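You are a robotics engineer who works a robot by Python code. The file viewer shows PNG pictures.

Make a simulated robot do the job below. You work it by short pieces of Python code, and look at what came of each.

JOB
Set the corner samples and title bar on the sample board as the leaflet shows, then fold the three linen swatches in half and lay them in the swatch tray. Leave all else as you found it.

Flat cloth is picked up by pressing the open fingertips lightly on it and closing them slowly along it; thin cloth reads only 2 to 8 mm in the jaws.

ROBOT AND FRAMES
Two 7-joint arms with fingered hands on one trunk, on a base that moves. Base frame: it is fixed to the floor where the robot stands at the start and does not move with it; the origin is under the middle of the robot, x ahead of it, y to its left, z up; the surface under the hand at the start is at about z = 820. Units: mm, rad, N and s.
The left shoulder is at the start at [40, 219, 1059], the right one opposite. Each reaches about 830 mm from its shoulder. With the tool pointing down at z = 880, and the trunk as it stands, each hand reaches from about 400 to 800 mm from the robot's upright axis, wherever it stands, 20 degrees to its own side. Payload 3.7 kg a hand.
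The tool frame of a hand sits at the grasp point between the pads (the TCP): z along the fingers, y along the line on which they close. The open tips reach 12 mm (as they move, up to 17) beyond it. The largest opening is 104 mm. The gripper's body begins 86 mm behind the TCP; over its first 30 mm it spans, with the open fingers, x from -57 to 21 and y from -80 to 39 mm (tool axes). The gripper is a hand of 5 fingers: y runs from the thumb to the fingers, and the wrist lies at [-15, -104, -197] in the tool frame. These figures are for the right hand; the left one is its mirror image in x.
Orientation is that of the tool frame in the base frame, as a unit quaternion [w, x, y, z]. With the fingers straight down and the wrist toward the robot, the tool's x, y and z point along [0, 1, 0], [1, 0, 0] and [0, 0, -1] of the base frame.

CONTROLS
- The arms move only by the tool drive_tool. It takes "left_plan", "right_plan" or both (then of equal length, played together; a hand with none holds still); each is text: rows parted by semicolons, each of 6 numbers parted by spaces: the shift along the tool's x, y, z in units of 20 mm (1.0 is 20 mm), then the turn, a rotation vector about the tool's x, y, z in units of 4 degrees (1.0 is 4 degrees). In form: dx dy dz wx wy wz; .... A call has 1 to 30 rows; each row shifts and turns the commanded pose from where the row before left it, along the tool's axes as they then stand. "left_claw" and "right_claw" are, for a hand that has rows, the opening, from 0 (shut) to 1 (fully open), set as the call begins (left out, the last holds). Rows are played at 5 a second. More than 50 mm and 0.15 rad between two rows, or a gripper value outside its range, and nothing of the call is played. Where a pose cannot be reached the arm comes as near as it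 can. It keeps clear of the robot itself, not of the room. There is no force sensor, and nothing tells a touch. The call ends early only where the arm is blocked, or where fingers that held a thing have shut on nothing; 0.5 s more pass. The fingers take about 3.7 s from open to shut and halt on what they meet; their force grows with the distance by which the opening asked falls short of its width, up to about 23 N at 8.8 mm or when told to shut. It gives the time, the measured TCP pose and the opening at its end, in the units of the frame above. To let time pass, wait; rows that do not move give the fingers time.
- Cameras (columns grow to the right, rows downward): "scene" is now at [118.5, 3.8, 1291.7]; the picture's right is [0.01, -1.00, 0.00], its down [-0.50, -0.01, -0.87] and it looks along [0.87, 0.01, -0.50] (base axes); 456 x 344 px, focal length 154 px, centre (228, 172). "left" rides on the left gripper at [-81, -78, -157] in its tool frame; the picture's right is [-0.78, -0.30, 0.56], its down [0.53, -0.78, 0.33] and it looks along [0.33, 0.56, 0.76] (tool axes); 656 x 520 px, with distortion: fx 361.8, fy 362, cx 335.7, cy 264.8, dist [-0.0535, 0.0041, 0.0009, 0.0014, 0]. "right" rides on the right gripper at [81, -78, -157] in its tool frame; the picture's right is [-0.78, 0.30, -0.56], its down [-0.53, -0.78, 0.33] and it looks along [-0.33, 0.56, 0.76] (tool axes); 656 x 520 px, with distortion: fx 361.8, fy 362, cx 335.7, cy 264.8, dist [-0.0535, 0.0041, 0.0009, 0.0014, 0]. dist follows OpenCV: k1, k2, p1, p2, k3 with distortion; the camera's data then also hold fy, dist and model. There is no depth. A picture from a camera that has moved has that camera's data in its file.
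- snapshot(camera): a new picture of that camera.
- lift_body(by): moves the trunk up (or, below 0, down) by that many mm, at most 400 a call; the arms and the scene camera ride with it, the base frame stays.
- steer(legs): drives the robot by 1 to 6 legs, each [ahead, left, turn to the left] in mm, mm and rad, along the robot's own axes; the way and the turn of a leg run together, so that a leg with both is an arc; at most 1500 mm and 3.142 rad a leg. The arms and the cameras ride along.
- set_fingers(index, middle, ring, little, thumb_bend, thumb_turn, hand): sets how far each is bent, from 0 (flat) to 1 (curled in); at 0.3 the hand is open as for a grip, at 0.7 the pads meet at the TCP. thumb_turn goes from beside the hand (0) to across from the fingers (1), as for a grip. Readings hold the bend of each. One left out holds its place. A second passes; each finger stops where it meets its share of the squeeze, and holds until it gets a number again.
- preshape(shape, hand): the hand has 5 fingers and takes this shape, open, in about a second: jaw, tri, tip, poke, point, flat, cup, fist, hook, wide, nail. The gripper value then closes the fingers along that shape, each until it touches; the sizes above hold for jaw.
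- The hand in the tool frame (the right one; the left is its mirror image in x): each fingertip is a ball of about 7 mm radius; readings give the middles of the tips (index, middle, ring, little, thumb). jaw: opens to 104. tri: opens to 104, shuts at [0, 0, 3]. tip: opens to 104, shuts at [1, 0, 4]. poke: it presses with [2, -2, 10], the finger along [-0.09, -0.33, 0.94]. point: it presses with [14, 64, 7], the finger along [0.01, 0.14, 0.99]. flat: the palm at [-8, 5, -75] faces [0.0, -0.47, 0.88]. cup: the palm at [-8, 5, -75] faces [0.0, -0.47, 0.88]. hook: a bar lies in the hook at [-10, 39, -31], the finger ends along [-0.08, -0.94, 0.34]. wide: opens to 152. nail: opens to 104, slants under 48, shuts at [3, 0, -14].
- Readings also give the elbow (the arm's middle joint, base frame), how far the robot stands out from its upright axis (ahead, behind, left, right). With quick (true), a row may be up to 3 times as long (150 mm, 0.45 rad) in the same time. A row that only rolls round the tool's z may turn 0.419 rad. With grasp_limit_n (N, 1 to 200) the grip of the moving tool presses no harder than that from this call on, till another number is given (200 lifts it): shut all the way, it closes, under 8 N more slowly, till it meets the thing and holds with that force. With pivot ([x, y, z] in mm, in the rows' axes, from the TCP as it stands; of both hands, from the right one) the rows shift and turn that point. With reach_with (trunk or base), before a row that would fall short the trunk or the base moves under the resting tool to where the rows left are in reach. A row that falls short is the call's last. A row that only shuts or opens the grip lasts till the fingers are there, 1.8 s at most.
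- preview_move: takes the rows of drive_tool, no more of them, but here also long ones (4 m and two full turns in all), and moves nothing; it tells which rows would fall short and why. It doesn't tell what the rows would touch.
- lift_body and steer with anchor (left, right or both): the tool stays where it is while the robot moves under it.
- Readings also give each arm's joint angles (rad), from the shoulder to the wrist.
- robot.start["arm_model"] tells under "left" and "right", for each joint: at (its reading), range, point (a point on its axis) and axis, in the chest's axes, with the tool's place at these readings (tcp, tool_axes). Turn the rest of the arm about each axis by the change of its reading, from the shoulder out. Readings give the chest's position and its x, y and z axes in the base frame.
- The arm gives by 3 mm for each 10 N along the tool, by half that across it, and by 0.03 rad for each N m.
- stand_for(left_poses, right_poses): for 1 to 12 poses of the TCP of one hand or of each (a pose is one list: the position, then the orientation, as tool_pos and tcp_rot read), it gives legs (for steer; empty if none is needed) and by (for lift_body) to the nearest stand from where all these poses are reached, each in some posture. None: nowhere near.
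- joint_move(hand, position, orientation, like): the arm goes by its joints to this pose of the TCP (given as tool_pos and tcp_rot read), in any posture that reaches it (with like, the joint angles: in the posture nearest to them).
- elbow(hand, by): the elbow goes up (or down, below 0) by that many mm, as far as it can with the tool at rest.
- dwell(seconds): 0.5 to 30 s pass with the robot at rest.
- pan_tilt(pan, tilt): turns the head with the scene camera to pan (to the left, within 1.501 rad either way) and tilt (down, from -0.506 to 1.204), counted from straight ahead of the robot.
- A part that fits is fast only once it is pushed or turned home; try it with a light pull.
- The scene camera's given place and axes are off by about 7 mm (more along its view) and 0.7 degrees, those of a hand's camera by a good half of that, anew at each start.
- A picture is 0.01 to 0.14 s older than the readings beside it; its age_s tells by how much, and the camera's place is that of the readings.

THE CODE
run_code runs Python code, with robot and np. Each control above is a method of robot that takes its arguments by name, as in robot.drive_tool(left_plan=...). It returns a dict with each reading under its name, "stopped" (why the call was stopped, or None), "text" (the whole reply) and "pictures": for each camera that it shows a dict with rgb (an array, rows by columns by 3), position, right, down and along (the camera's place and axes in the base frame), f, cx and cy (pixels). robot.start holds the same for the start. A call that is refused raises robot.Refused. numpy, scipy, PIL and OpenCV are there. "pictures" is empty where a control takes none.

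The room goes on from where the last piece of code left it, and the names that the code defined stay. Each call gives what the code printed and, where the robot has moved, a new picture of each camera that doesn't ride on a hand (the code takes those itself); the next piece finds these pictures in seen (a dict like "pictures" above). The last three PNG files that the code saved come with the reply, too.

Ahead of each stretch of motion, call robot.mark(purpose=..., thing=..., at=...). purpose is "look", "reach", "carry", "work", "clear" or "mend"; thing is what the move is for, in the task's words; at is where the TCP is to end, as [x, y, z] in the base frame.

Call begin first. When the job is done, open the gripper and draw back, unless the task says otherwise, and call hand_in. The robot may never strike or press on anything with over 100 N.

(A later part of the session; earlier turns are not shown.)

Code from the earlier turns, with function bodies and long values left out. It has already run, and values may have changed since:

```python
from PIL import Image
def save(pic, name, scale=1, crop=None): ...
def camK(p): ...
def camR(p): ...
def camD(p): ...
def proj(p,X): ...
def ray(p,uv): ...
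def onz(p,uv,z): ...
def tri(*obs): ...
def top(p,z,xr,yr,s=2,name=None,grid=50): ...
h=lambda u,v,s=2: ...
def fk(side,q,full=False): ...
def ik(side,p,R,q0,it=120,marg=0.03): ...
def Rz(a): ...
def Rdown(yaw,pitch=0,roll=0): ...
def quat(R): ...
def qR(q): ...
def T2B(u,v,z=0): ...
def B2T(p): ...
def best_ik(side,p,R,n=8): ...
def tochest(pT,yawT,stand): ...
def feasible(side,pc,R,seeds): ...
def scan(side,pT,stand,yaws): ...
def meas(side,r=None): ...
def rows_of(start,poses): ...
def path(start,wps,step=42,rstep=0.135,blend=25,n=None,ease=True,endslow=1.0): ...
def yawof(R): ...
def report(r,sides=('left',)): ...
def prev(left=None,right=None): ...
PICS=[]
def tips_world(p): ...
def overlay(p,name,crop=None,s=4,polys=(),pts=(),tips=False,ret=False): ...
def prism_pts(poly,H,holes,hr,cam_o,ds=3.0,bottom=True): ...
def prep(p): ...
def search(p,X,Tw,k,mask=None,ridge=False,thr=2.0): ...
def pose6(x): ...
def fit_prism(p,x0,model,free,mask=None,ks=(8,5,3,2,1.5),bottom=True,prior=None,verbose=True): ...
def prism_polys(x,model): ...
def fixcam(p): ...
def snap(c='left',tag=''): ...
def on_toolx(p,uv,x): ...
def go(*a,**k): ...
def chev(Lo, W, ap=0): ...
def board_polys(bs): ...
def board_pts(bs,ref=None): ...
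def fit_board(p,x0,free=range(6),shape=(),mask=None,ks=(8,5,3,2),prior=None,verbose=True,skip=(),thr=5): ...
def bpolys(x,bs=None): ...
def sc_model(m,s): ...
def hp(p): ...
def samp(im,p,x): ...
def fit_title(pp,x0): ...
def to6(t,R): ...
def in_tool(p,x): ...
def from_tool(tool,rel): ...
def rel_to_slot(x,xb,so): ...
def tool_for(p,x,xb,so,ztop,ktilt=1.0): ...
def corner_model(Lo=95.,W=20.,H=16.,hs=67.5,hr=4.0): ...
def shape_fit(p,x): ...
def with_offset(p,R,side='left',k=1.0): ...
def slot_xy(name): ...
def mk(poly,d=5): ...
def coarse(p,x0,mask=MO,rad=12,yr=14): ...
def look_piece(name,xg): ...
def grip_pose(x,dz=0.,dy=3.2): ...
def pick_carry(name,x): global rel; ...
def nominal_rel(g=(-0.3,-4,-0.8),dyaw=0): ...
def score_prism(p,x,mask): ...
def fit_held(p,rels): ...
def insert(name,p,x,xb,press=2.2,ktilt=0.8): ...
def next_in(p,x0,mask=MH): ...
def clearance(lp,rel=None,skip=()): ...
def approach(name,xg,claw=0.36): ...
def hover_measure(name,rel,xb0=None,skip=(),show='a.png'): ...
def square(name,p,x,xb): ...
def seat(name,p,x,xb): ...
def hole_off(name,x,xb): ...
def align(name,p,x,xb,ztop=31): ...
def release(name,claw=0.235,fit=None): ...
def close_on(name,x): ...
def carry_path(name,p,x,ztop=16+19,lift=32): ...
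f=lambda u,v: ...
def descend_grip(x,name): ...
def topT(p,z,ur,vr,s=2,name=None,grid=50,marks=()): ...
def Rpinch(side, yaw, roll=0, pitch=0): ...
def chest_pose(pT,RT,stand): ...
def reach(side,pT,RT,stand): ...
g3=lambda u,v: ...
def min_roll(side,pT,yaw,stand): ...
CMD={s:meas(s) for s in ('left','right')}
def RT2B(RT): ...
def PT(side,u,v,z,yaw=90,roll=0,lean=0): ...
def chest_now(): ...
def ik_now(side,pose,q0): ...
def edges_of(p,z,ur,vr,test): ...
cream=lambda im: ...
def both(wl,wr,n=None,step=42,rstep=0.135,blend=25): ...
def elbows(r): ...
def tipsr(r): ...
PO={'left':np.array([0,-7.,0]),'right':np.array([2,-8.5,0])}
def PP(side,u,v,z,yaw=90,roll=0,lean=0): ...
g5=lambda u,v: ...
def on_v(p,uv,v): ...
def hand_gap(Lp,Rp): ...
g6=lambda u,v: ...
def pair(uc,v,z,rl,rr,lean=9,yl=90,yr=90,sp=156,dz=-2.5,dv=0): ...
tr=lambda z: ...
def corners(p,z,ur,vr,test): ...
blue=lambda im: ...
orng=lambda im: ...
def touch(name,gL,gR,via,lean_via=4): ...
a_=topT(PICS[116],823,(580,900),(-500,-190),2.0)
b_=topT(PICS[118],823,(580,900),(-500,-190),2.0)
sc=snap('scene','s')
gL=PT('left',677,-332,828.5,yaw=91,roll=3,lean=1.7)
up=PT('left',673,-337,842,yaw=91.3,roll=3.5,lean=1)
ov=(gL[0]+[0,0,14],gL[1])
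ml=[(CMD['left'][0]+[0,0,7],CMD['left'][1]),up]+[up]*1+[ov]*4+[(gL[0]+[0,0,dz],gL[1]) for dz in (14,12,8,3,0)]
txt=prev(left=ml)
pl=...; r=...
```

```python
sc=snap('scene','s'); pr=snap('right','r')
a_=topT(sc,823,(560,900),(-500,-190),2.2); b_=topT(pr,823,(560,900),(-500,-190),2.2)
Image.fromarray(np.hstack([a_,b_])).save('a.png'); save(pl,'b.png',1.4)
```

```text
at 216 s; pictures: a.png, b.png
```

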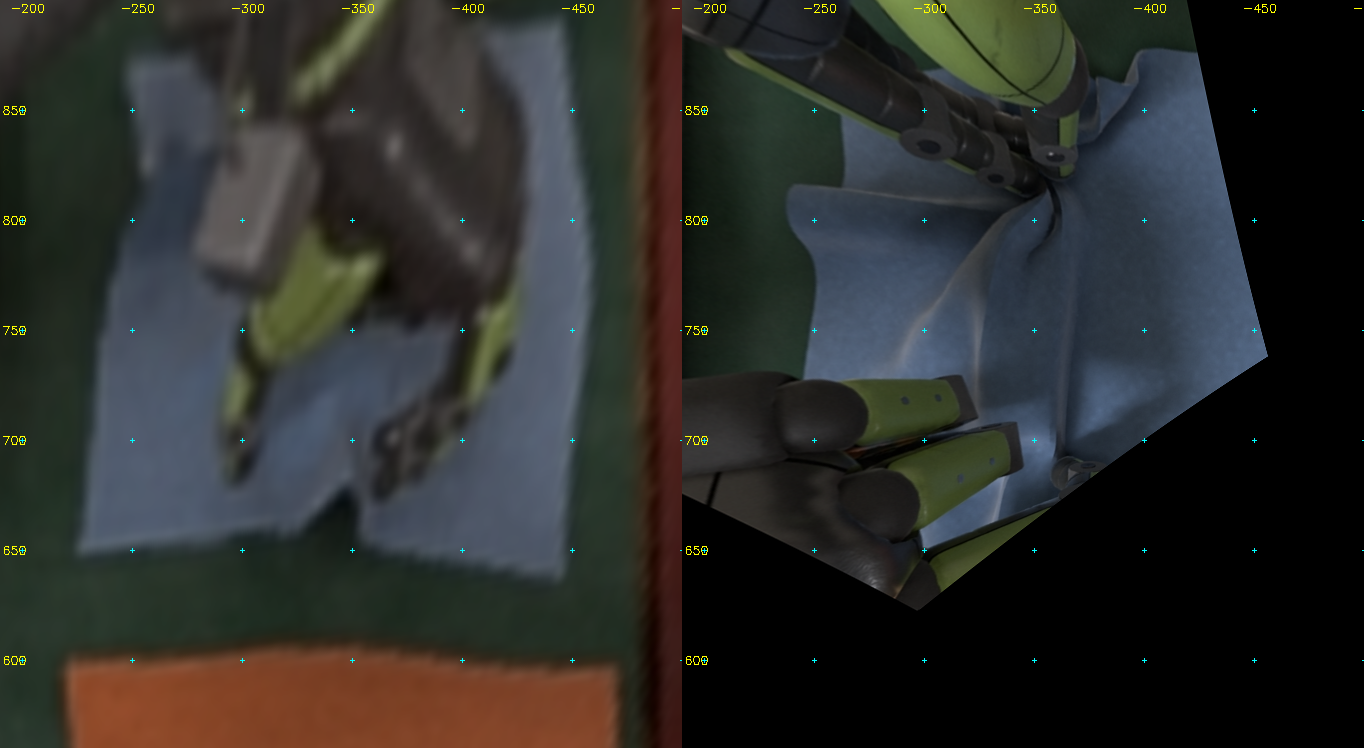

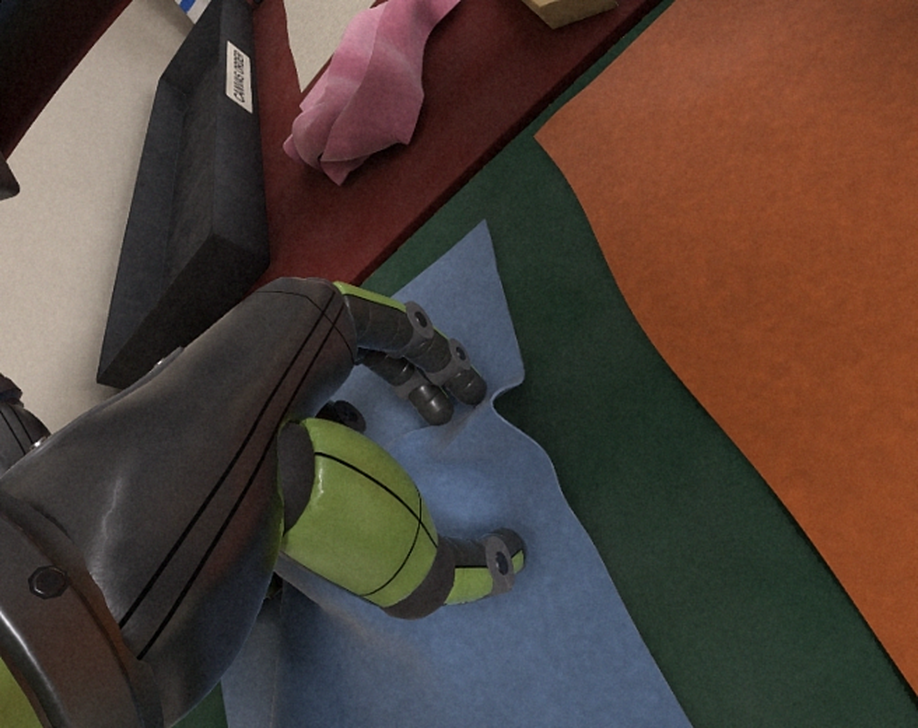

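```python
gL=PT('left',680,-341,829,yaw=91,roll=3.2,lean=1.7)
c0=CMD['left']
ml=[(c0[0]+[0,0,8],c0[1]),(c0[0]*0.7+gL[0]*0.3+[0,0,14],c0[1]),(gL[0]+[0,0,14],gL[1]),(gL[0]+[0,0,8],gL[1]),(gL[0]+[0,0,3],gL[1]),gL]
txt=prev(left=ml); print(txt.split('\n')[0], min(hand_gap(a,CMD['right']) for a in ml))
if 'every row' in txt:
    robot.mark(purpose='mend',thing='blue linen swatch',at=gL[0].round().tolist())
    r=go(left=ml); tipsr(r)
    p,R=meas('left',r); tz=[B2T(p+R@np.array(t)).round(1).tolist() for t in np.array(r['left_fingertips'])[[0,1,4]]]; print(tz)
    pl=snap('left','on blue 3'); topT(pl,823,(580,900),(-500,-190),2.4,'a.png')
    zs=[t[2] for t in tz]
    if p[2]-gL[0][2]>2.3 and max(zs)-min(zs)<1.3:
        robot.mark(purpose='work',thing='blue linen swatch',at=gL[0].round().tolist())
        r=go(left=[CMD['left']]*9,lc=0); tipsr(r)
        pl=snap('left','pinch blue'); save(pl,'b.png',1.4)
else: print(txt)
```

```text
every row is in reach 36
left t 217.0 stop None pos [ 752.1 -114.3  833.4] err [-0.2 -1.4  4.4] rot err [ 0.19  0.26 -0.03] w 50.2 q [1.46, -0.4, -1.45, 0.56, 1.85, -1.08, -0.91] chest z 1059.5
left 50.2 [[-8.9, 32.4, 3.7], [9.6, 32.4, 4.1], [0.1, -32.7, 3.7]]
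right 0.0 [[8.0, 1.4, 3.6], [-7.7, -1.6, 2.9], [0.5, -12.2, 3.2]]
[[670.1, -374.6, 830.0], [688.5, -375.0, 830.6], [680.3, -309.7, 828.9]]
at 217 s; pictures: scene, a.png
```

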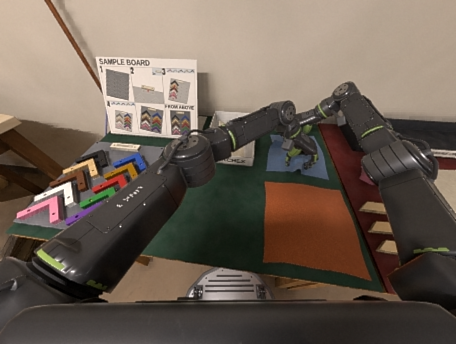

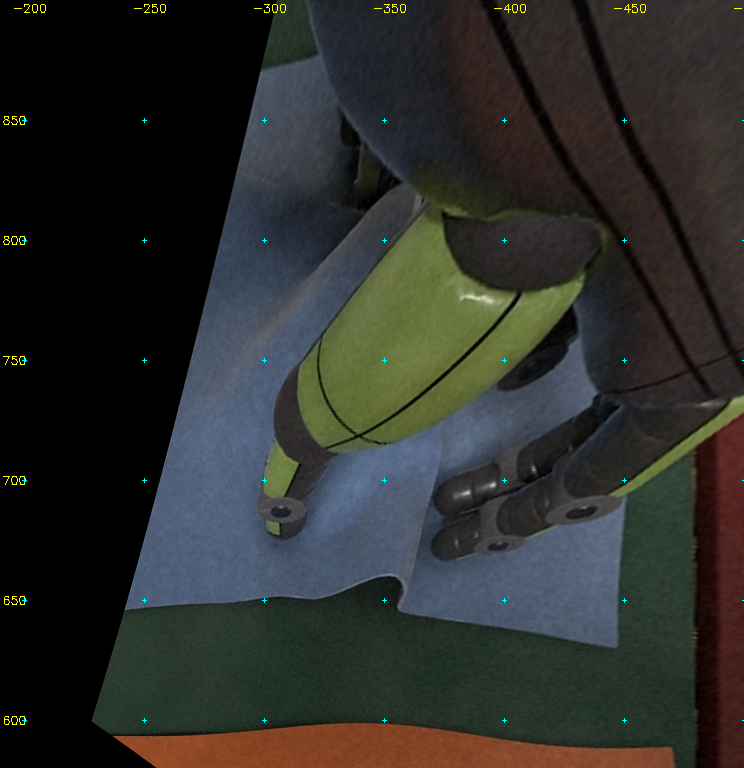

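```python
robot.mark(purpose='work',thing='blue linen swatch',at=gL[0].round().tolist())
r=go(left=[CMD['left']]*9,lc=0); tipsr(r)
pl=snap('left','pinch blue'); save(pl,'b.png',1.4)
sc=snap('scene','s'); pr=snap('right','r')
a_=topT(sc,823,(560,900),(-500,-190),2.2); b_=topT(pr,823,(560,900),(-500,-190),2.2)
Image.fromarray(np.hstack([a_,b_])).save('a.png')
```

```text
left t 221.0 stop None pos [ 752.9 -114.8  832.6] err [ 0.6 -1.9  3.6] rot err [-0.24  0.08 -0.15] w 1.1 q [1.46, -0.4, -1.45, 0.56, 1.86, -1.07, -0.91] chest z 1059.4
left 1.1 [[-4.6, 1.9, 2.3], [9.4, -4.0, 2.1], [-1.6, -12.0, 1.0]]
right 0.0 [[8.0, 1.4, 3.6], [-7.7, -1.6, 2.9], [0.5, -12.2, 3.2]]
at 221 s; pictures: scene, b.png, a.png
```

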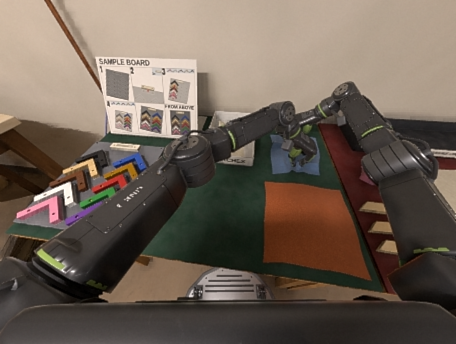

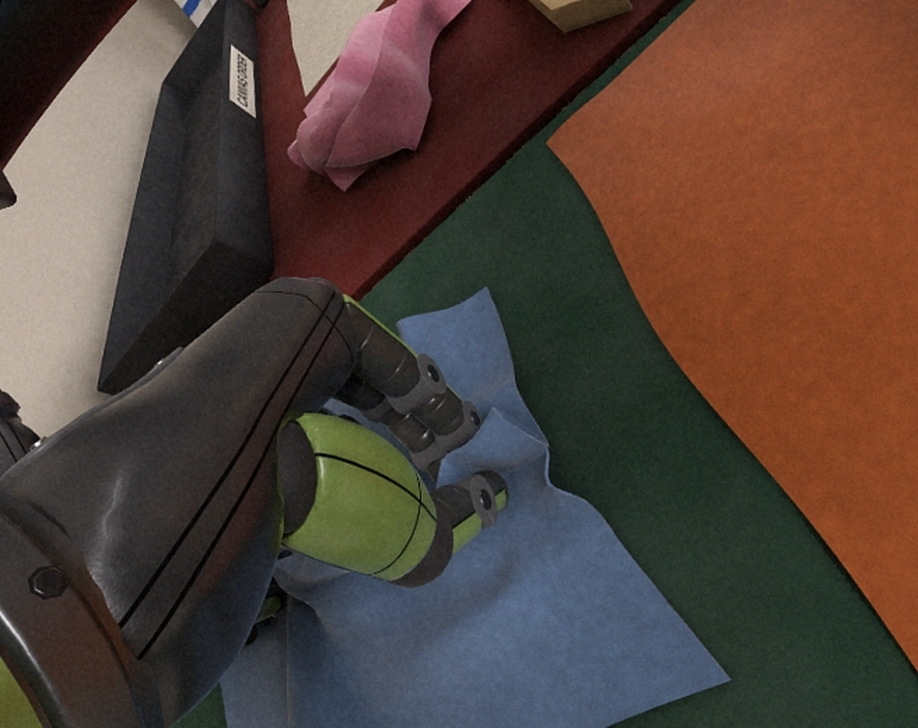

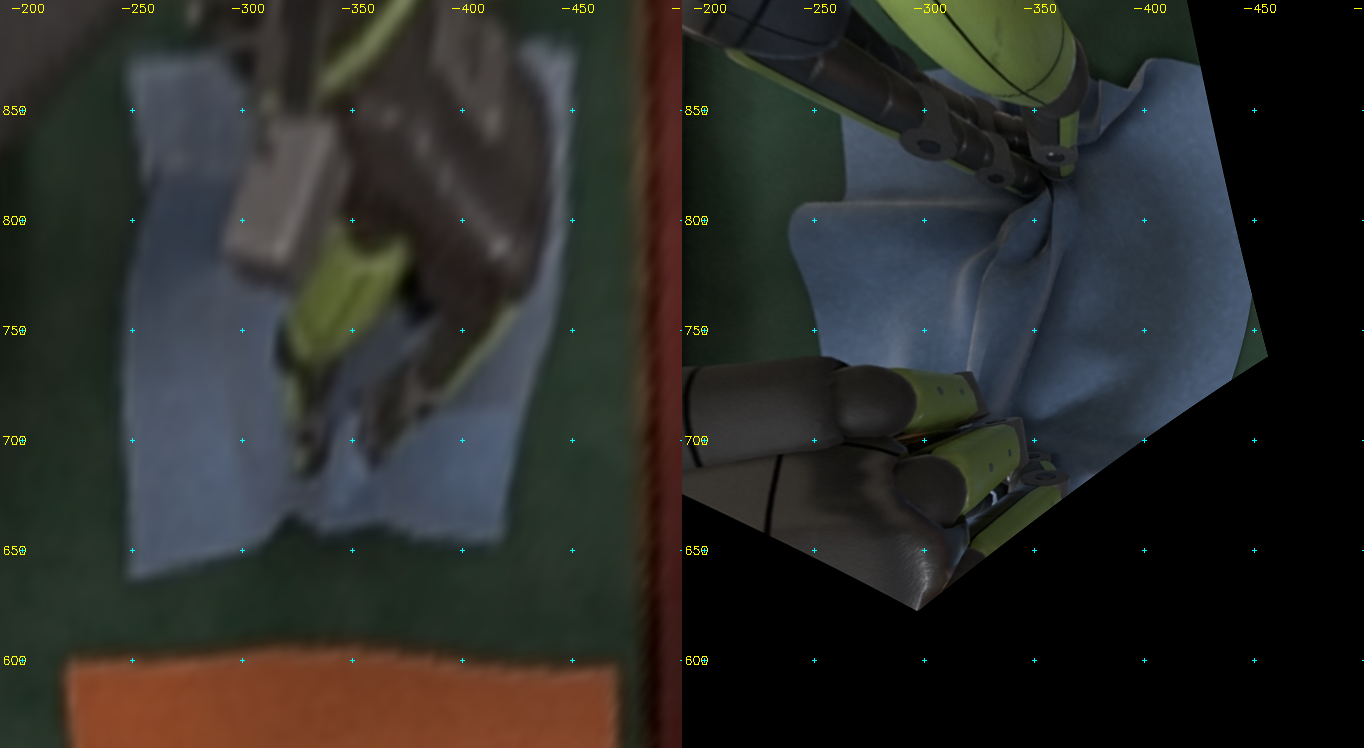

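```python
UC=803; SP=160
e_=pair(UC,-212,947,15,30,12,sp=SP)
wl=[PP('left',679,-335,868,91,4,3),PP('left',686,-312,955,90,8,7),e_[0]]
wr=[PP('right',830,-350,865,88.5,6,3),PP('right',844,-320,952,90,17,7),e_[1]]
m=both(wl,wr,step=22,blend=22)
txt=prev(**m); print(len(m['left']),txt.split('\n')[0],[hand_gap(a,b) for a,b in zip(m['left'],m['right'])])
print([round(float(np.linalg.norm((a[0]+a[1]@PO['left'])-(b[0]+b[1]@PO['right'])))) for a,b in zip(m['left'],m['right'])])
if 'every row' in txt and min(hand_gap(a,b) for a,b in zip(m['left'],m['right']))>18:
    robot.mark(purpose='carry',thing='blue linen swatch',at=e_[0][0].round().tolist())
    r=go(**m); tipsr(r); elbows(r)
    pl=snap('left','hang blue'); pr=snap('right','hang blue'); sc=snap('scene','s')
    save(pl,'a.png',1.3); save(pr,'b.png',1.3); save(sc,'c.png',6,(200,80,350,200))
else: print(txt)
```

```text
13 every row is in reach [45, 44, 42, 40, 39, 39, 39, 39, 41, 43, 44, 44, 45]
[146, 149, 152, 154, 156, 157, 158, 159, 159, 160, 160, 160, 160]
left t 224.3 stop None pos [756.4  16.7 948.6] err [1.5 0.2 0.2] rot err [-0.1  -0.08 -0.08] w 0.5 q [1.59, 0.1, -1.39, 1.09, 1.97, -0.97, -0.96] chest z 1061.9
right t 224.3 stop None pos [902.   80.1 947.8] err [-1.4 -0.9  0.8] rot err [0.37 0.31 0.17] w 0.0 q [1.39, 0.41, -0.83, 0.8, 1.65, -1.2, -1.46] chest z 1061.9
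left 0.5 [[-4.6, 1.9, 2.3], [9.4, -4.0, 2.1], [-2.3, -10.6, 1.1]]
right 0.0 [[8.0, 1.4, 3.6], [-9.3, -3.8, 2.0], [0.3, -9.2, 2.8]]
elbows T [ 484.  128. 1072.] [ 539. -433. 1022.]
at 225 s; pictures: scene, a.png, b.png, c.png
```

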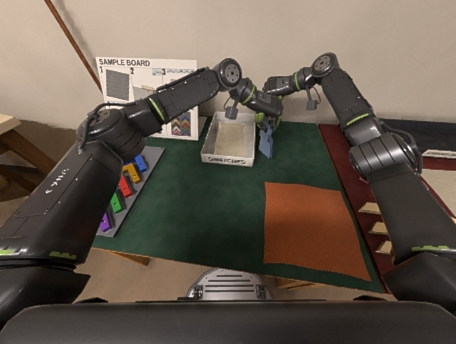

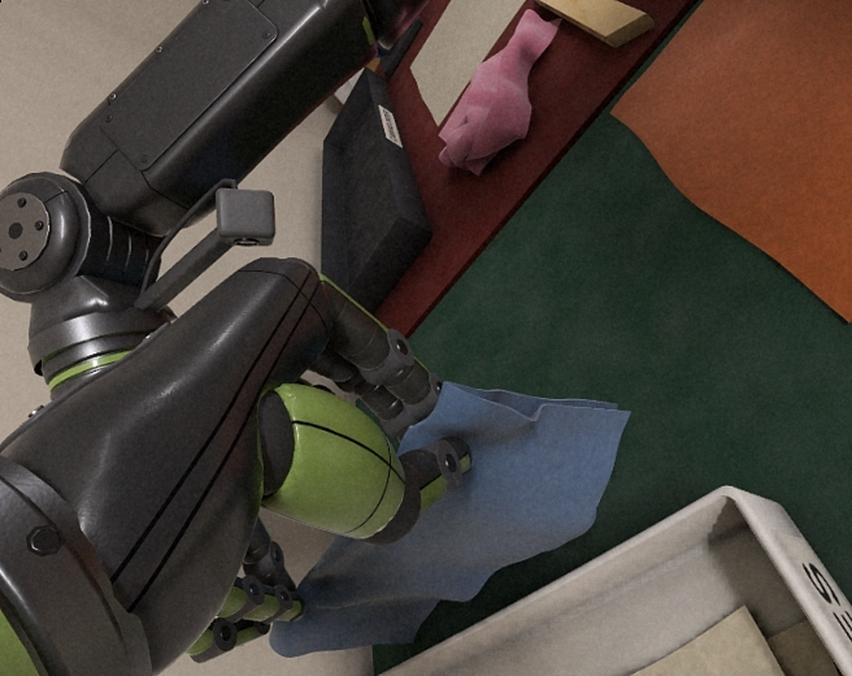

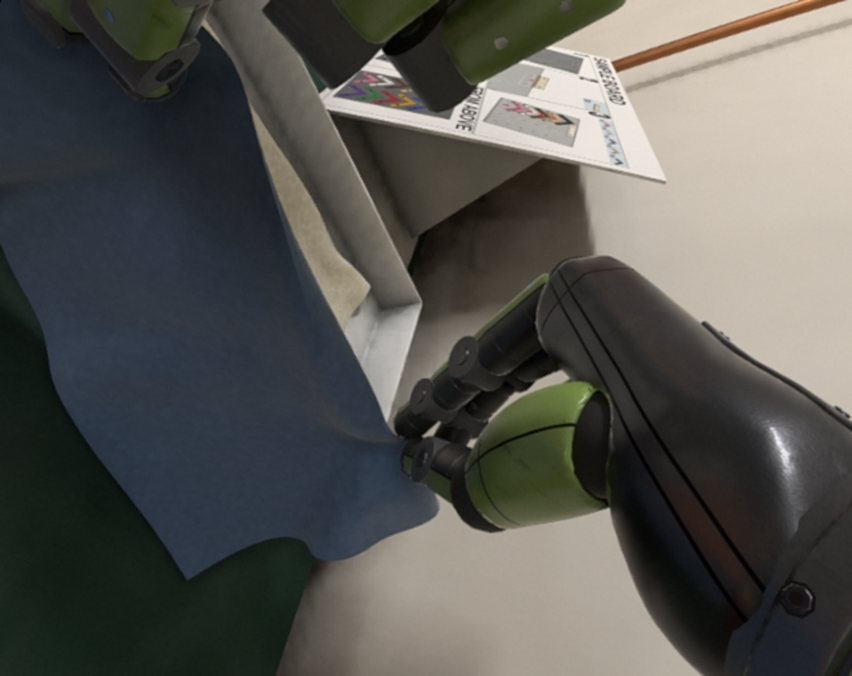

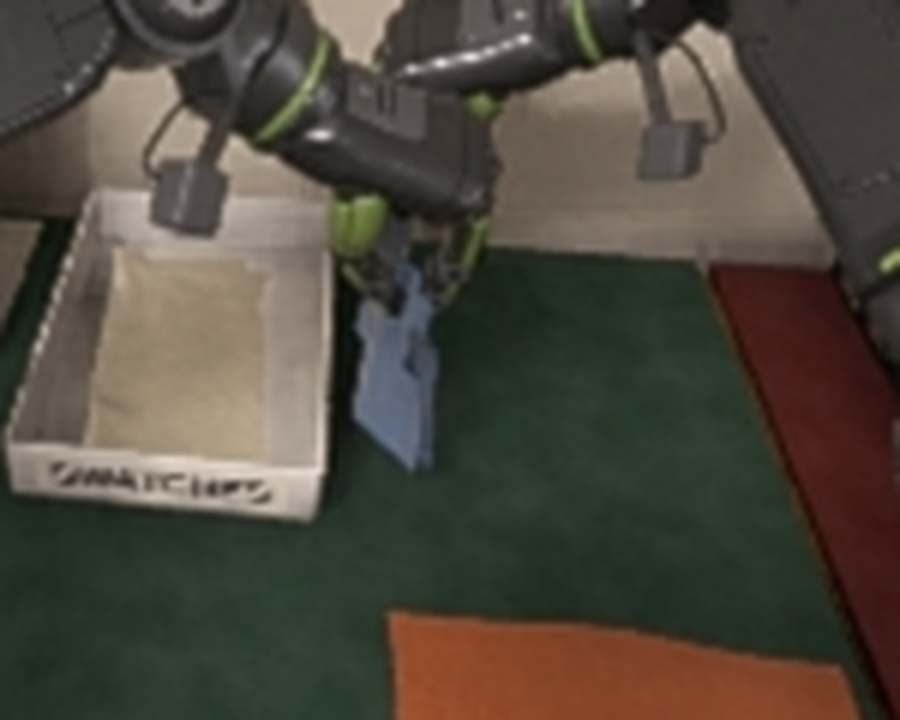

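```python
for nm_,p_,uv_ in (('near corner',pl,(630/1.3,411/1.3)),('near corner2',pl,(615/1.3,404/1.3)),('near top',pl,(445/1.3,382/1.3)),('far corner',pr,(189/1.3,579/1.3)),('far mid',pr,(325/1.3,560/1.3)),('far top',pr,(438/1.3,510/1.3)),('bottom mid',pr,(55/1.3,385/1.3))):
    print(nm_,[np.round(on_v(p_,uv_,v_)) for v_ in (-205,-220)])
```

```text
near corner [array([ 670., -205.,  896.]), array([ 679., -220.,  871.])]
near corner2 [array([ 670., -205.,  906.]), array([ 679., -220.,  883.])]
near top [array([ 689., -205.,  975.]), array([ 701., -220.,  962.])]
far corner [array([1061., -205.,  632.]), array([1017., -220.,  686.])]
far mid [array([1008., -205.,  817.]), array([ 971., -220.,  846.])]
far top [array([ 944., -205.,  927.]), array([ 916., -220.,  941.])]
bottom mid [array([ 820., -205.,  776.]), array([ 809., -220.,  811.])]
at 225 s; pictures: none, as the robot has not moved
```

```python
try:
    X=tri([(pl,(630/1.3,411/1.3)),(sc,(268.7,158.2))]); print(X, B2T(X[0] if isinstance(X,tuple) else X))
except Exception as e: print(e)
pp_=B2T(e_[1][0]+e_[1][1]@PO['right'])
for v_ in range(-215,-290,-10):
    x_=on_v(pr,(189/1.3,579/1.3),v_); print(v_,x_,round(float(np.linalg.norm(x_-pp_))))
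```

```text
setting an array element with a sequence. The requested array has an inhomogeneous shape after 1 dimensions. The detected shape was (2,) + inhomogeneous part.
-215 [1032. -215.  668.] 314
-225 [1002. -225.  705.] 268
-235 [ 973. -235.  741.] 224
-245 [ 944. -245.  778.] 180
-255 [ 915. -255.  814.] 141
-265 [ 886. -265.  850.] 108
-275 [ 856. -275.  887.] 89
-285 [ 827. -285.  923.] 94
at 225 s; pictures: none, as the robot has not moved
```

```python
UC=808
w2=[pair(UC,-165,938,15,31,12,sp=SP,dv=-2),pair(UC,-118,903,15,32,12,sp=SP,dv=-4),pair(UC,-80,875,15,33,12,sp=SP,dv=-6),pair(UC,-42,853,15,34,12,sp=SP,dv=-7)]
m=both([a for a,b in w2],[b for a,b in w2],step=19,blend=14)
txt=prev(**m); print(len(m['left']),txt.split('\n')[0],min(hand_gap(a,b) for a,b in zip(m['left'],m['right'])))
if 'every row' in txt:
    robot.mark(purpose='carry',thing='blue linen swatch',at=w2[-1][0][0].round().tolist())
    r=go(**m); tipsr(r); elbows(r)
    pl=snap('left','laid blue'); pr=snap('right','laid blue'); sc=snap('scene','s')
    save(pl,'a.png',1.3); save(pr,'b.png',1.3); save(sc,'c.png',6,(170,80,320,200))
else: print(txt)
```

```text
13 every row is in reach 45
left t 228.1 stop None pos [707.9 180.  855.3] err [1.1 0.4 0.9] rot err [-0.32 -0.24 -0.09] w 0.4 q [1.38, 0.47, -1.35, 1.2, 2.06, -1.03, -1.3] chest z 1060.1
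right t 228.1 stop None pos [855.5 238.8 853.1] err [-1.8  1.4  0. ] rot err [-0.03  0.39  0.09] w 0.0 q [1.33, 0.03, -0.91, 0.51, 1.57, -0.87, -1.57] chest z 1060.1
left 0.4 [[-4.6, 1.9, 2.3], [9.1, -2.8, 3.7], [-2.3, -10.6, 1.1]]
right 0.0 [[9.2, 2.0, 4.1], [-8.5, -4.0, 2.2], [0.5, -5.0, 1.1]]
elbows T [ 439.  236. 1011.] [ 538. -313.  996.]
at 228 s; pictures: scene, a.png, b.png, c.png
```

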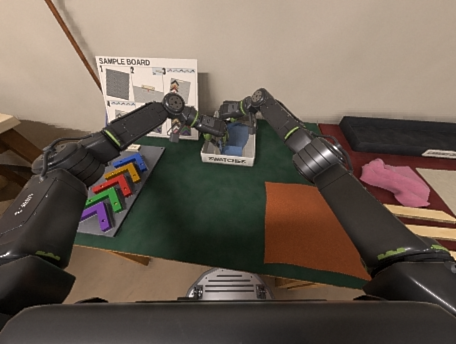

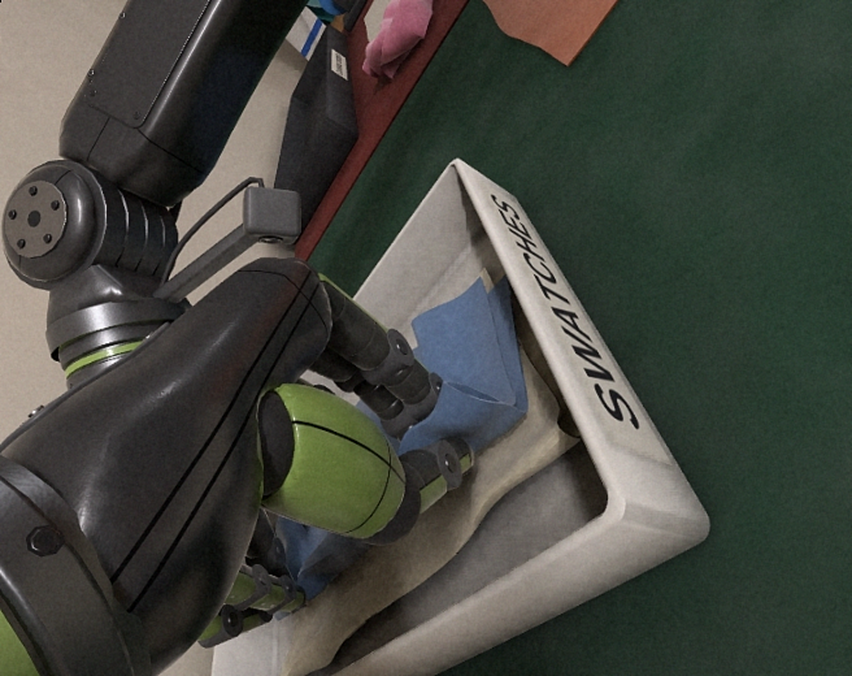

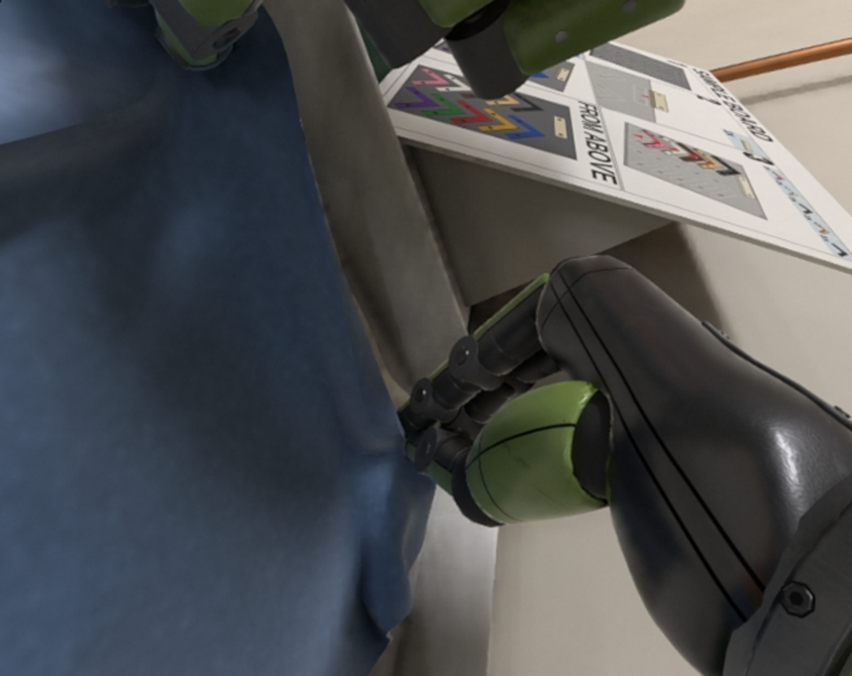

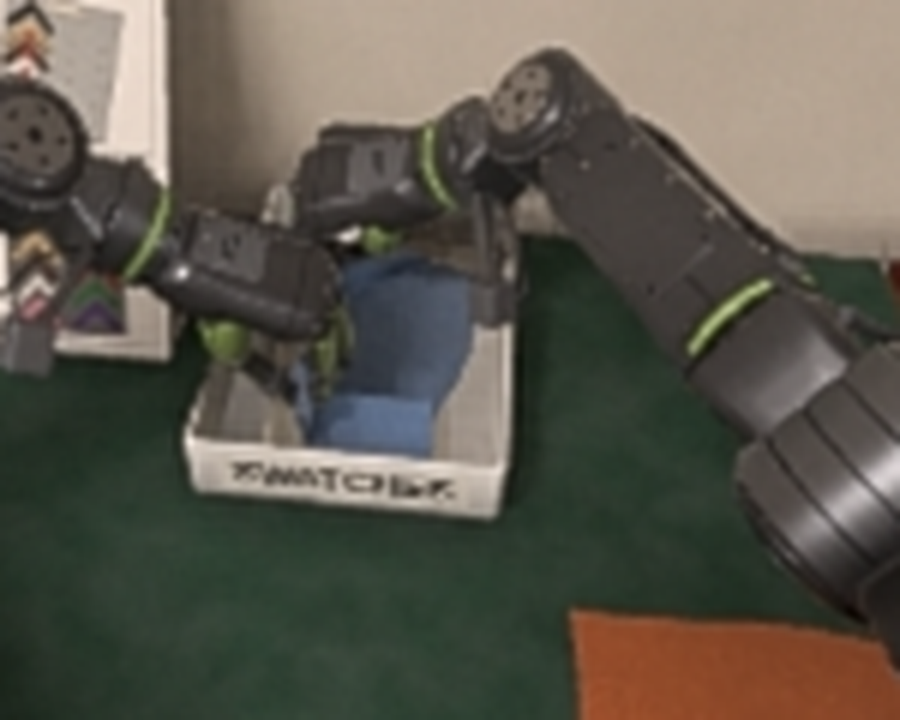

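```python
c1=pair(UC,-46,890,15,34,12,sp=SP,dv=-7); c2=pair(UC-12,-100,940,15,32,12,sp=SP,dv=-4)
robot.mark(purpose='clear',thing='blue linen swatch',at=c2[0][0].round().tolist())
r=go(left=[CMD['left']],right=[CMD['right']],lc=0.27,rc=0.27); tipsr(r)
m=both([c1[0],c2[0]],[c1[1],c2[1]],step=24,blend=20)
txt=prev(**m); print(len(m['left']),txt.split('\n')[0])
if 'every row' in txt:
    r=go(**m)
    pl=snap('left','after blue'); pr=snap('right','after blue'); sc=snap('scene','s')
    a_=topT(pl,832,(640,990),(-200,50),2.2); b_=topT(pr,828,(640,990),(-200,50),2.2); c_=topT(sc,830,(640,990),(-200,50),2.2)
    Image.fromarray(np.hstack([a_,b_,c_])).save('a.png'); save(pl,'b.png',1.3); save(pr,'c.png',1.3)
```

```text
left t 230.3 stop None pos [706.1 179.8 854.1] err [-0.7  0.2 -0.3] rot err [-0.32 -0.11 -0.12] w 30.1 q [1.38, 0.47, -1.35, 1.21, 2.05, -1.03, -1.3] chest z 1060.1
right t 230.3 stop None pos [858.  237.1 852.7] err [ 0.7 -0.3 -0.4] rot err [0.01 0.18 0.05] w 28.2 q [1.33, 0.03, -0.91, 0.5, 1.57, -0.87, -1.58] chest z 1060.1
left 30.1 [[-9.7, 21.4, 4.1], [8.8, 21.4, 4.5], [-0.2, -22.2, 2.5]]
right 28.2 [[7.9, 21.2, 3.9], [-8.7, 21.0, 4.0], [-0.4, -21.7, 2.7]]
7 every row is in reach
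left t 232.7 stop None pos [713.3 120.7 941.5] err [-0.1 -0.1  0.1] rot err [-0.23  0.02 -0.11] w 30.1 q [1.56, 0.39, -1.36, 1.27, 2.04, -1.04, -1.06] chest z 1060.1
right t 232.7 stop None pos [863.4 181.8 939. ] err [ 0.3  0.4 -1.1] rot err [ 0.23 -0.09 -0.05] w 28.2 q [1.41, 0.24, -0.96, 0.8, 1.59, -1.02, -1.34] chest z 1060.1
at 233 s; pictures: scene, a.png, b.png, c.png
```

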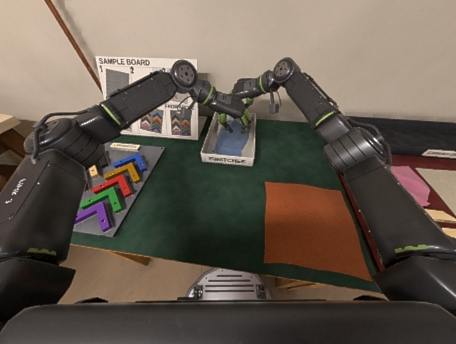

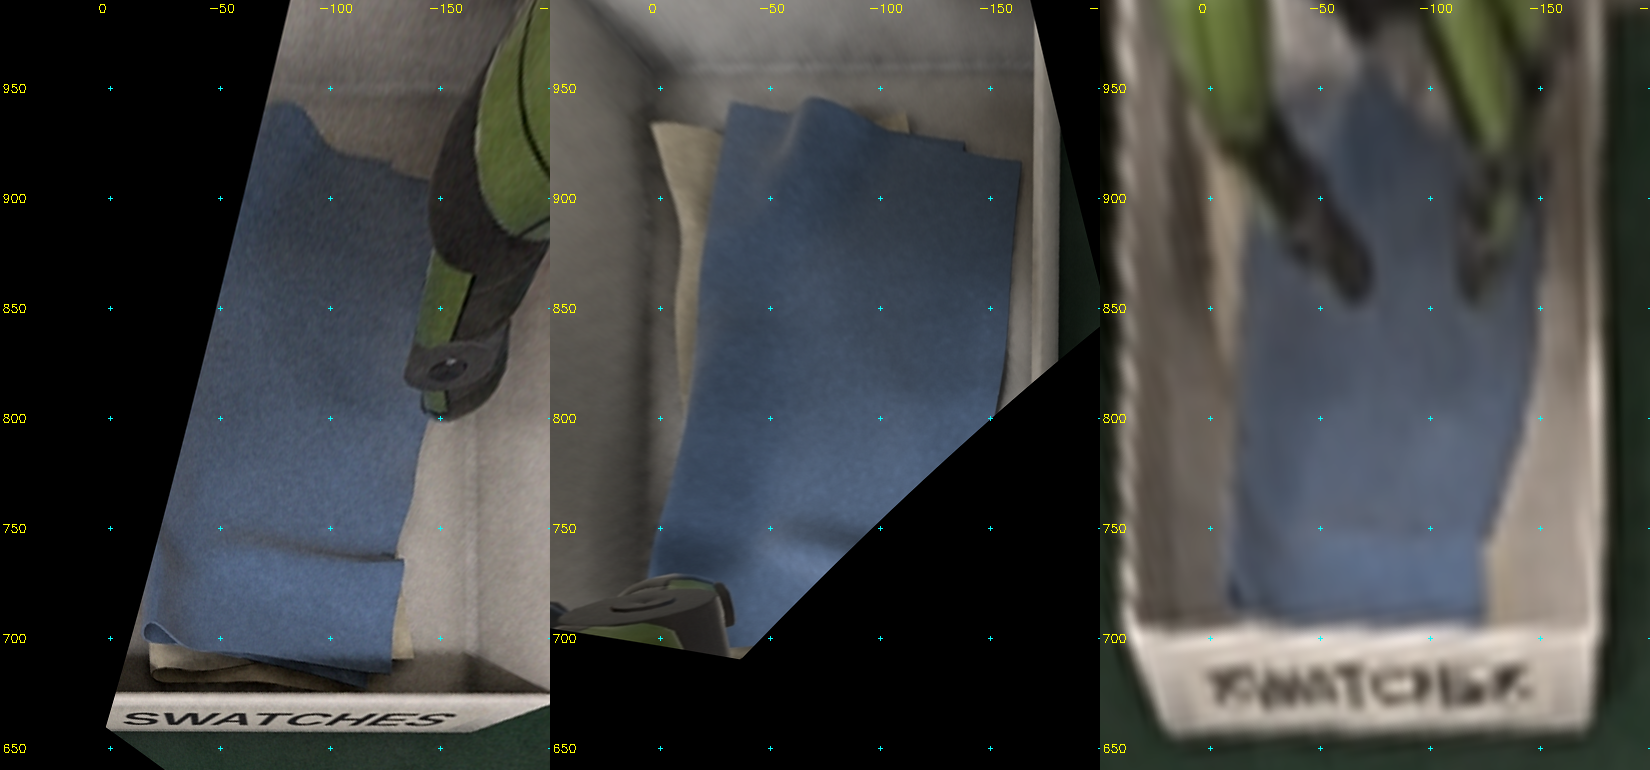

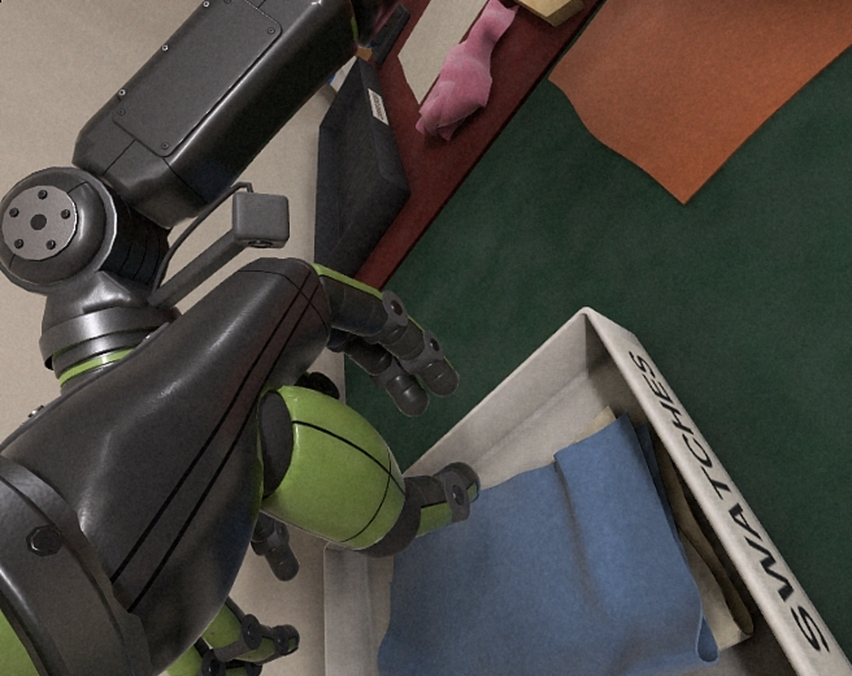

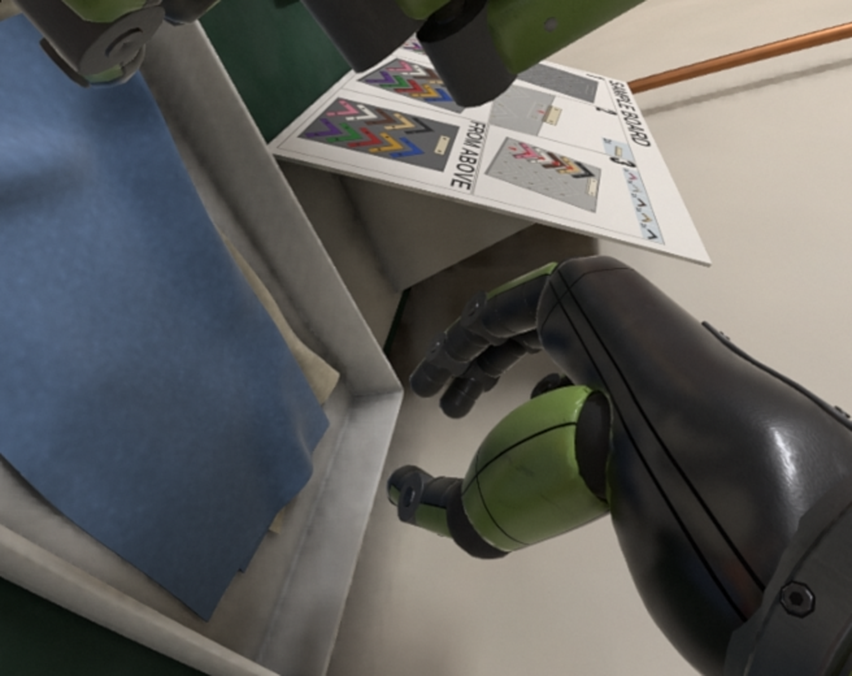

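```python
a_=topT(PICS[109],828,(640,990),(-200,50),2.0); b_=topT(PICS[110],824,(640,990),(-200,50),2.0)
Image.fromarray(np.hstack([a_,b_])).save('a.png')
a_=topT(sc,821,(300,640),(-500,-180),2.0); b_=topT(pl,822,(300,640),(-500,-180),2.0)
Image.fromarray(np.hstack([a_,b_])).save('b.png')
gL=PT('left',385,-344,829,yaw=91.8,roll=0,lean=1.3); gR=PT('right',545,-349.5,826.5,yaw=88.2,roll=0,lean=0.8)
via=[(PT('left',560,-215,945,yaw=91,roll=8,lean=7),PT('right',722,-222,942,yaw=89,roll=18,lean=7)),
     (PT('left',400,-335,900,yaw=91.8,roll=1,lean=2),PT('right',560,-341,897,yaw=88.2,roll=2,lean=2))]
wl=[v[0] for v in via]+[(gL[0]+[0,0,30],gL[1]),gL]; wr=[v[1] for v in via]+[(gR[0]+[0,0,30],gR[1]),gR]
m=both(wl,wr,step=38,blend=30); print(len(m['left']),[hand_gap(a,b) for a,b in zip(m['left'],m['right'])]); print(prev(**m))
print(ik_now('left',gL,np.array([1.3,0.2,-1.4,2.0,1.7,-1.1,-0.3])),ik_now('right',gR,np.array([1.2,0.8,-1.2,1.9,1.4,-1.2,-0.3])))
```

```text
15 [48, 48, 49, 49, 48, 47, 46, 45, 45, 46, 48, 52, 54, 54, 54]
every row is in reach
left fingertips at the last pose, as now bent (base frame): [[470.0, -230.0, 826.0], [487.0, -225.0, 826.0], [494.0, -192.0, 884.0], [505.0, -188.0, 891.0], [466.0, -186.0, 826.0]]
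right fingertips at the last pose, as now bent (base frame): [[613.0, -145.0, 823.0], [630.0, -141.0, 823.0], [653.0, -164.0, 881.0], [664.0, -162.0, 888.0], [633.0, -184.0, 823.0]]
(array([ 1.37731125, -0.15144643, -1.57017908,  1.91616131,  1.16821738, -1.03082316,  0.37227636]), np.float64(0.04533996273573061)) (array([ 0.99252971,  1.38596207, -1.06496089,  2.10498068,  1.91670281, -1.08256447, -0.82770934]), np.float64(0.019129056961090782))
at 233 s; pictures: scene, a.png, b.png
```

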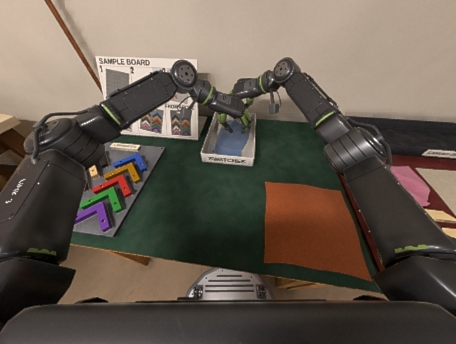

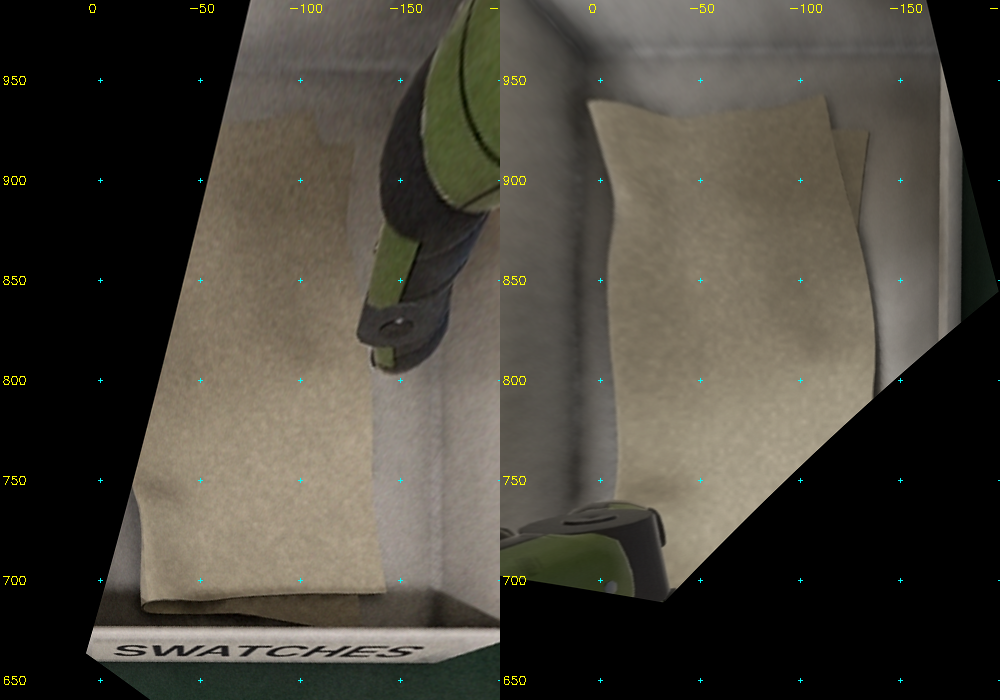

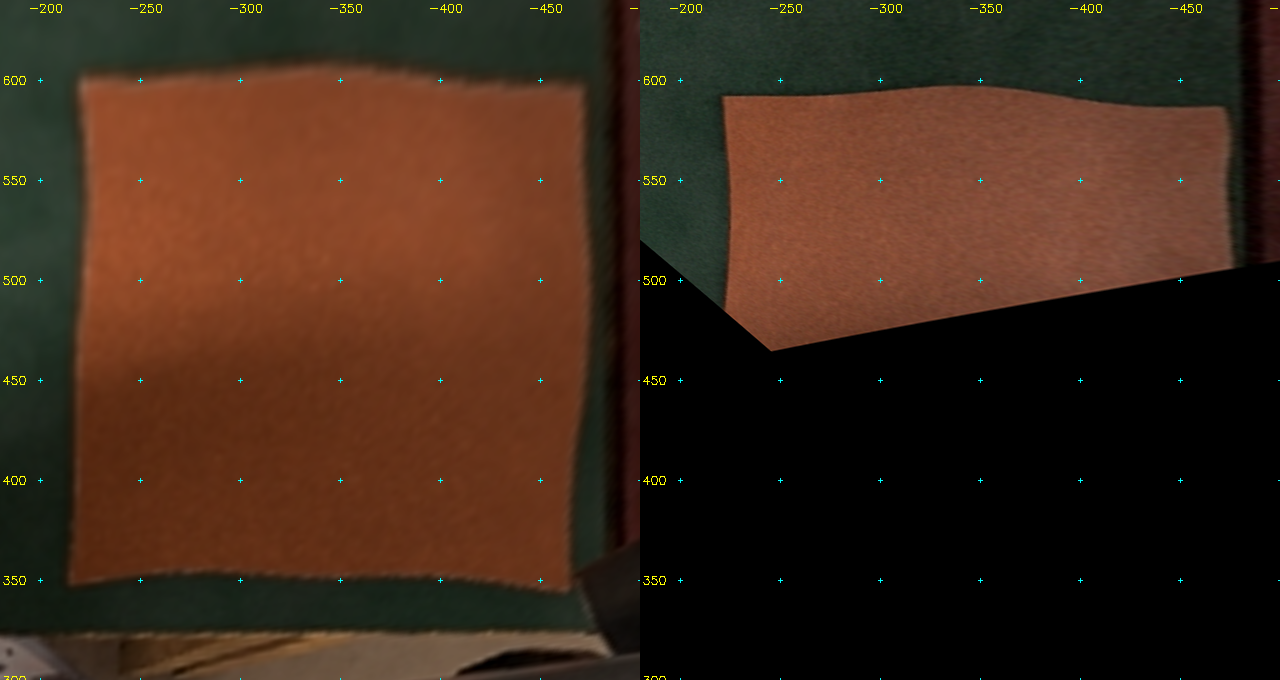

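```python
gL=PT('left',385,-343,828.7,yaw=91.8,roll=0,lean=1.2); gR=PT('right',548,-353,826.3,yaw=88.2,roll=0,lean=0.8)
via=[(PT('left',560,-215,945,yaw=91,roll=8,lean=7),PT('right',722,-222,942,yaw=89,roll=18,lean=7)),
     (PT('left',400,-333,900,yaw=91.8,roll=1,lean=2),PT('right',563,-343,897,yaw=88.2,roll=2,lean=2))]
r=touch('orange',gL,gR,via)
def tipz(r):
    for s in ('left','right'):
        p,R=meas(s,r); print(s,[B2T(p+R@np.array(t)).round(1).tolist() for t in np.array(r[s+'_fingertips'])[[0,1,4]]])
if r:
    tipz(r)
    pl=snap('left','on orange'); pr=snap('right','on orange')
    a_=topT(pl,822,(300,640),(-500,-180),2.2); b_=topT(pr,819,(300,640),(-500,-180),2.2)
    Image.fromarray(np.hstack([a_,b_])).save('a.png')
```

```text
18 46 every row is in reach
left t 236.7 stop None pos [ 471.6 -207.6  831. ] err [-0.9 -1.2  2.3] rot err [ 0.02  0.09 -0.2 ] w 49.4 q [1.45, -0.15, -1.61, 1.91, 1.21, -0.97, 0.39] chest z 1060.1
right t 236.7 stop None pos [ 630.5 -166.8  829.6] err [-0.1 -1.5  3.3] rot err [-0.19 -0.17  0.14] w 49.8 q [0.89, 1.37, -0.93, 2.08, 1.91, -1.13, -0.83] chest z 1060.1
elbows T [ 486.   47. 1022.] [ 343. -657. 1020.]
left 49.4 [[-9.4, 32.1, 3.5], [9.1, 32.4, 4.4], [1.5, -33.0, 2.4]]
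right 49.8 [[8.5, 31.9, 3.9], [-9.0, 32.4, 4.4], [0.0, -33.4, 3.5]]
left [[373.2, -375.7, 828.2], [391.7, -376.6, 827.2], [386.4, -311.0, 827.9]]
right [[539.9, -322.3, 826.0], [557.4, -322.3, 825.5], [546.5, -387.8, 825.8]]
at 237 s; pictures: scene, a.png
```

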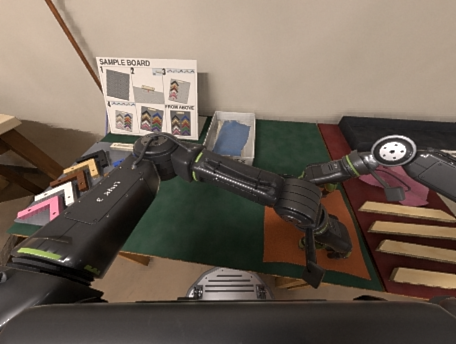

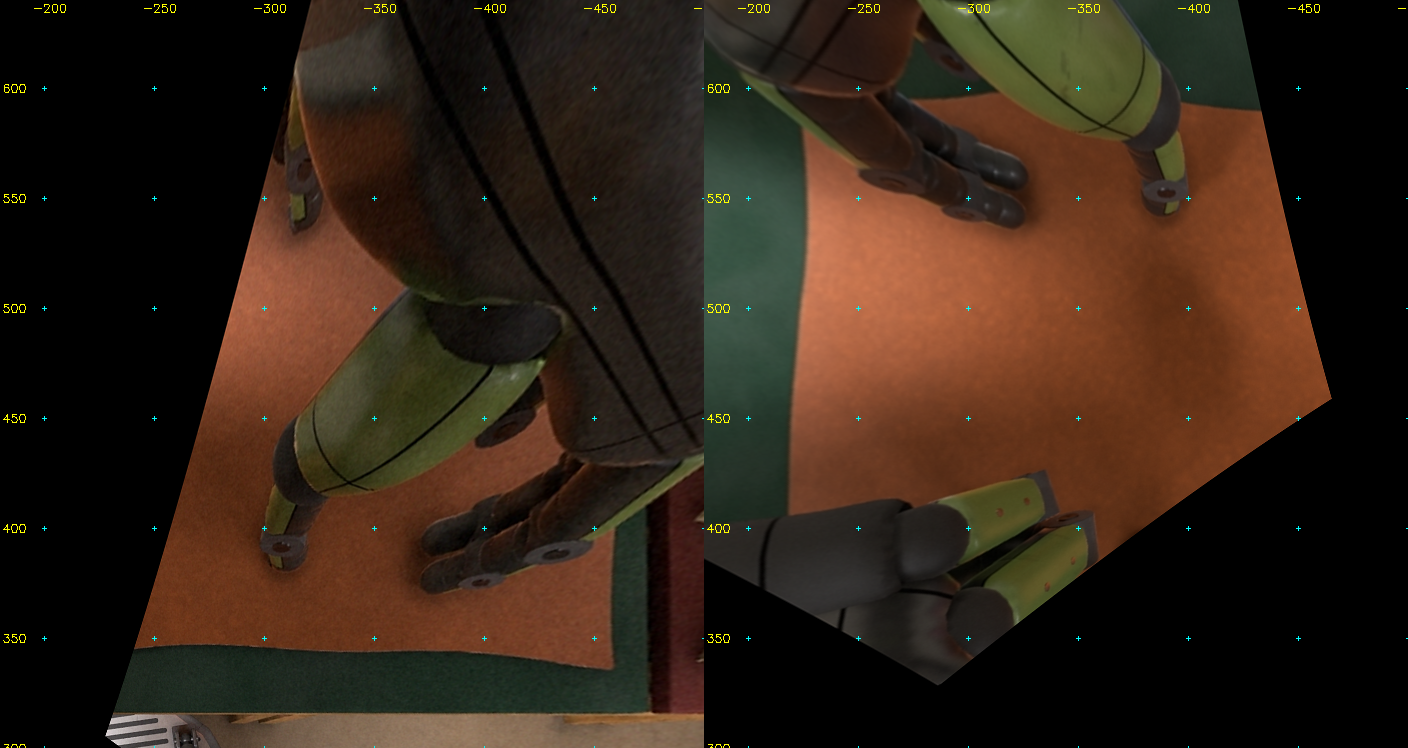

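```python
robot.mark(purpose='work',thing='orange linen swatch',at=CMD['left'][0].round().tolist())
r=go(left=[CMD['left']]*9,right=[CMD['right']]*9,lc=0,rc=0); tipsr(r)
pl=snap('left','pinch orange'); pr=snap('right','pinch orange')
save(pl,'a.png',1.3); save(pr,'b.png',1.3)
```

```text
left t 241.5 stop None pos [ 471.8 -207.4  829.9] err [-0.7 -1.   1.2] rot err [ 0.02  0.09 -0.2 ] w 0.0 q [1.45, -0.15, -1.61, 1.92, 1.21, -0.96, 0.4] chest z 1060.0
right t 241.5 stop None pos [ 630.5 -167.1  828.5] err [-0.1 -1.8  2.2] rot err [-0.1  -0.04  0.14] w 0.0 q [0.88, 1.37, -0.93, 2.08, 1.91, -1.13, -0.84] chest z 1060.0
left 0.0 [[-9.6, -0.6, 4.0], [9.4, -3.5, 3.2], [-1.1, -0.3, 1.6]]
right 0.0 [[7.6, -4.0, 2.2], [-9.3, -7.0, 1.5], [1.1, -15.6, 2.3]]
at 242 s; pictures: scene, a.png, b.png
```

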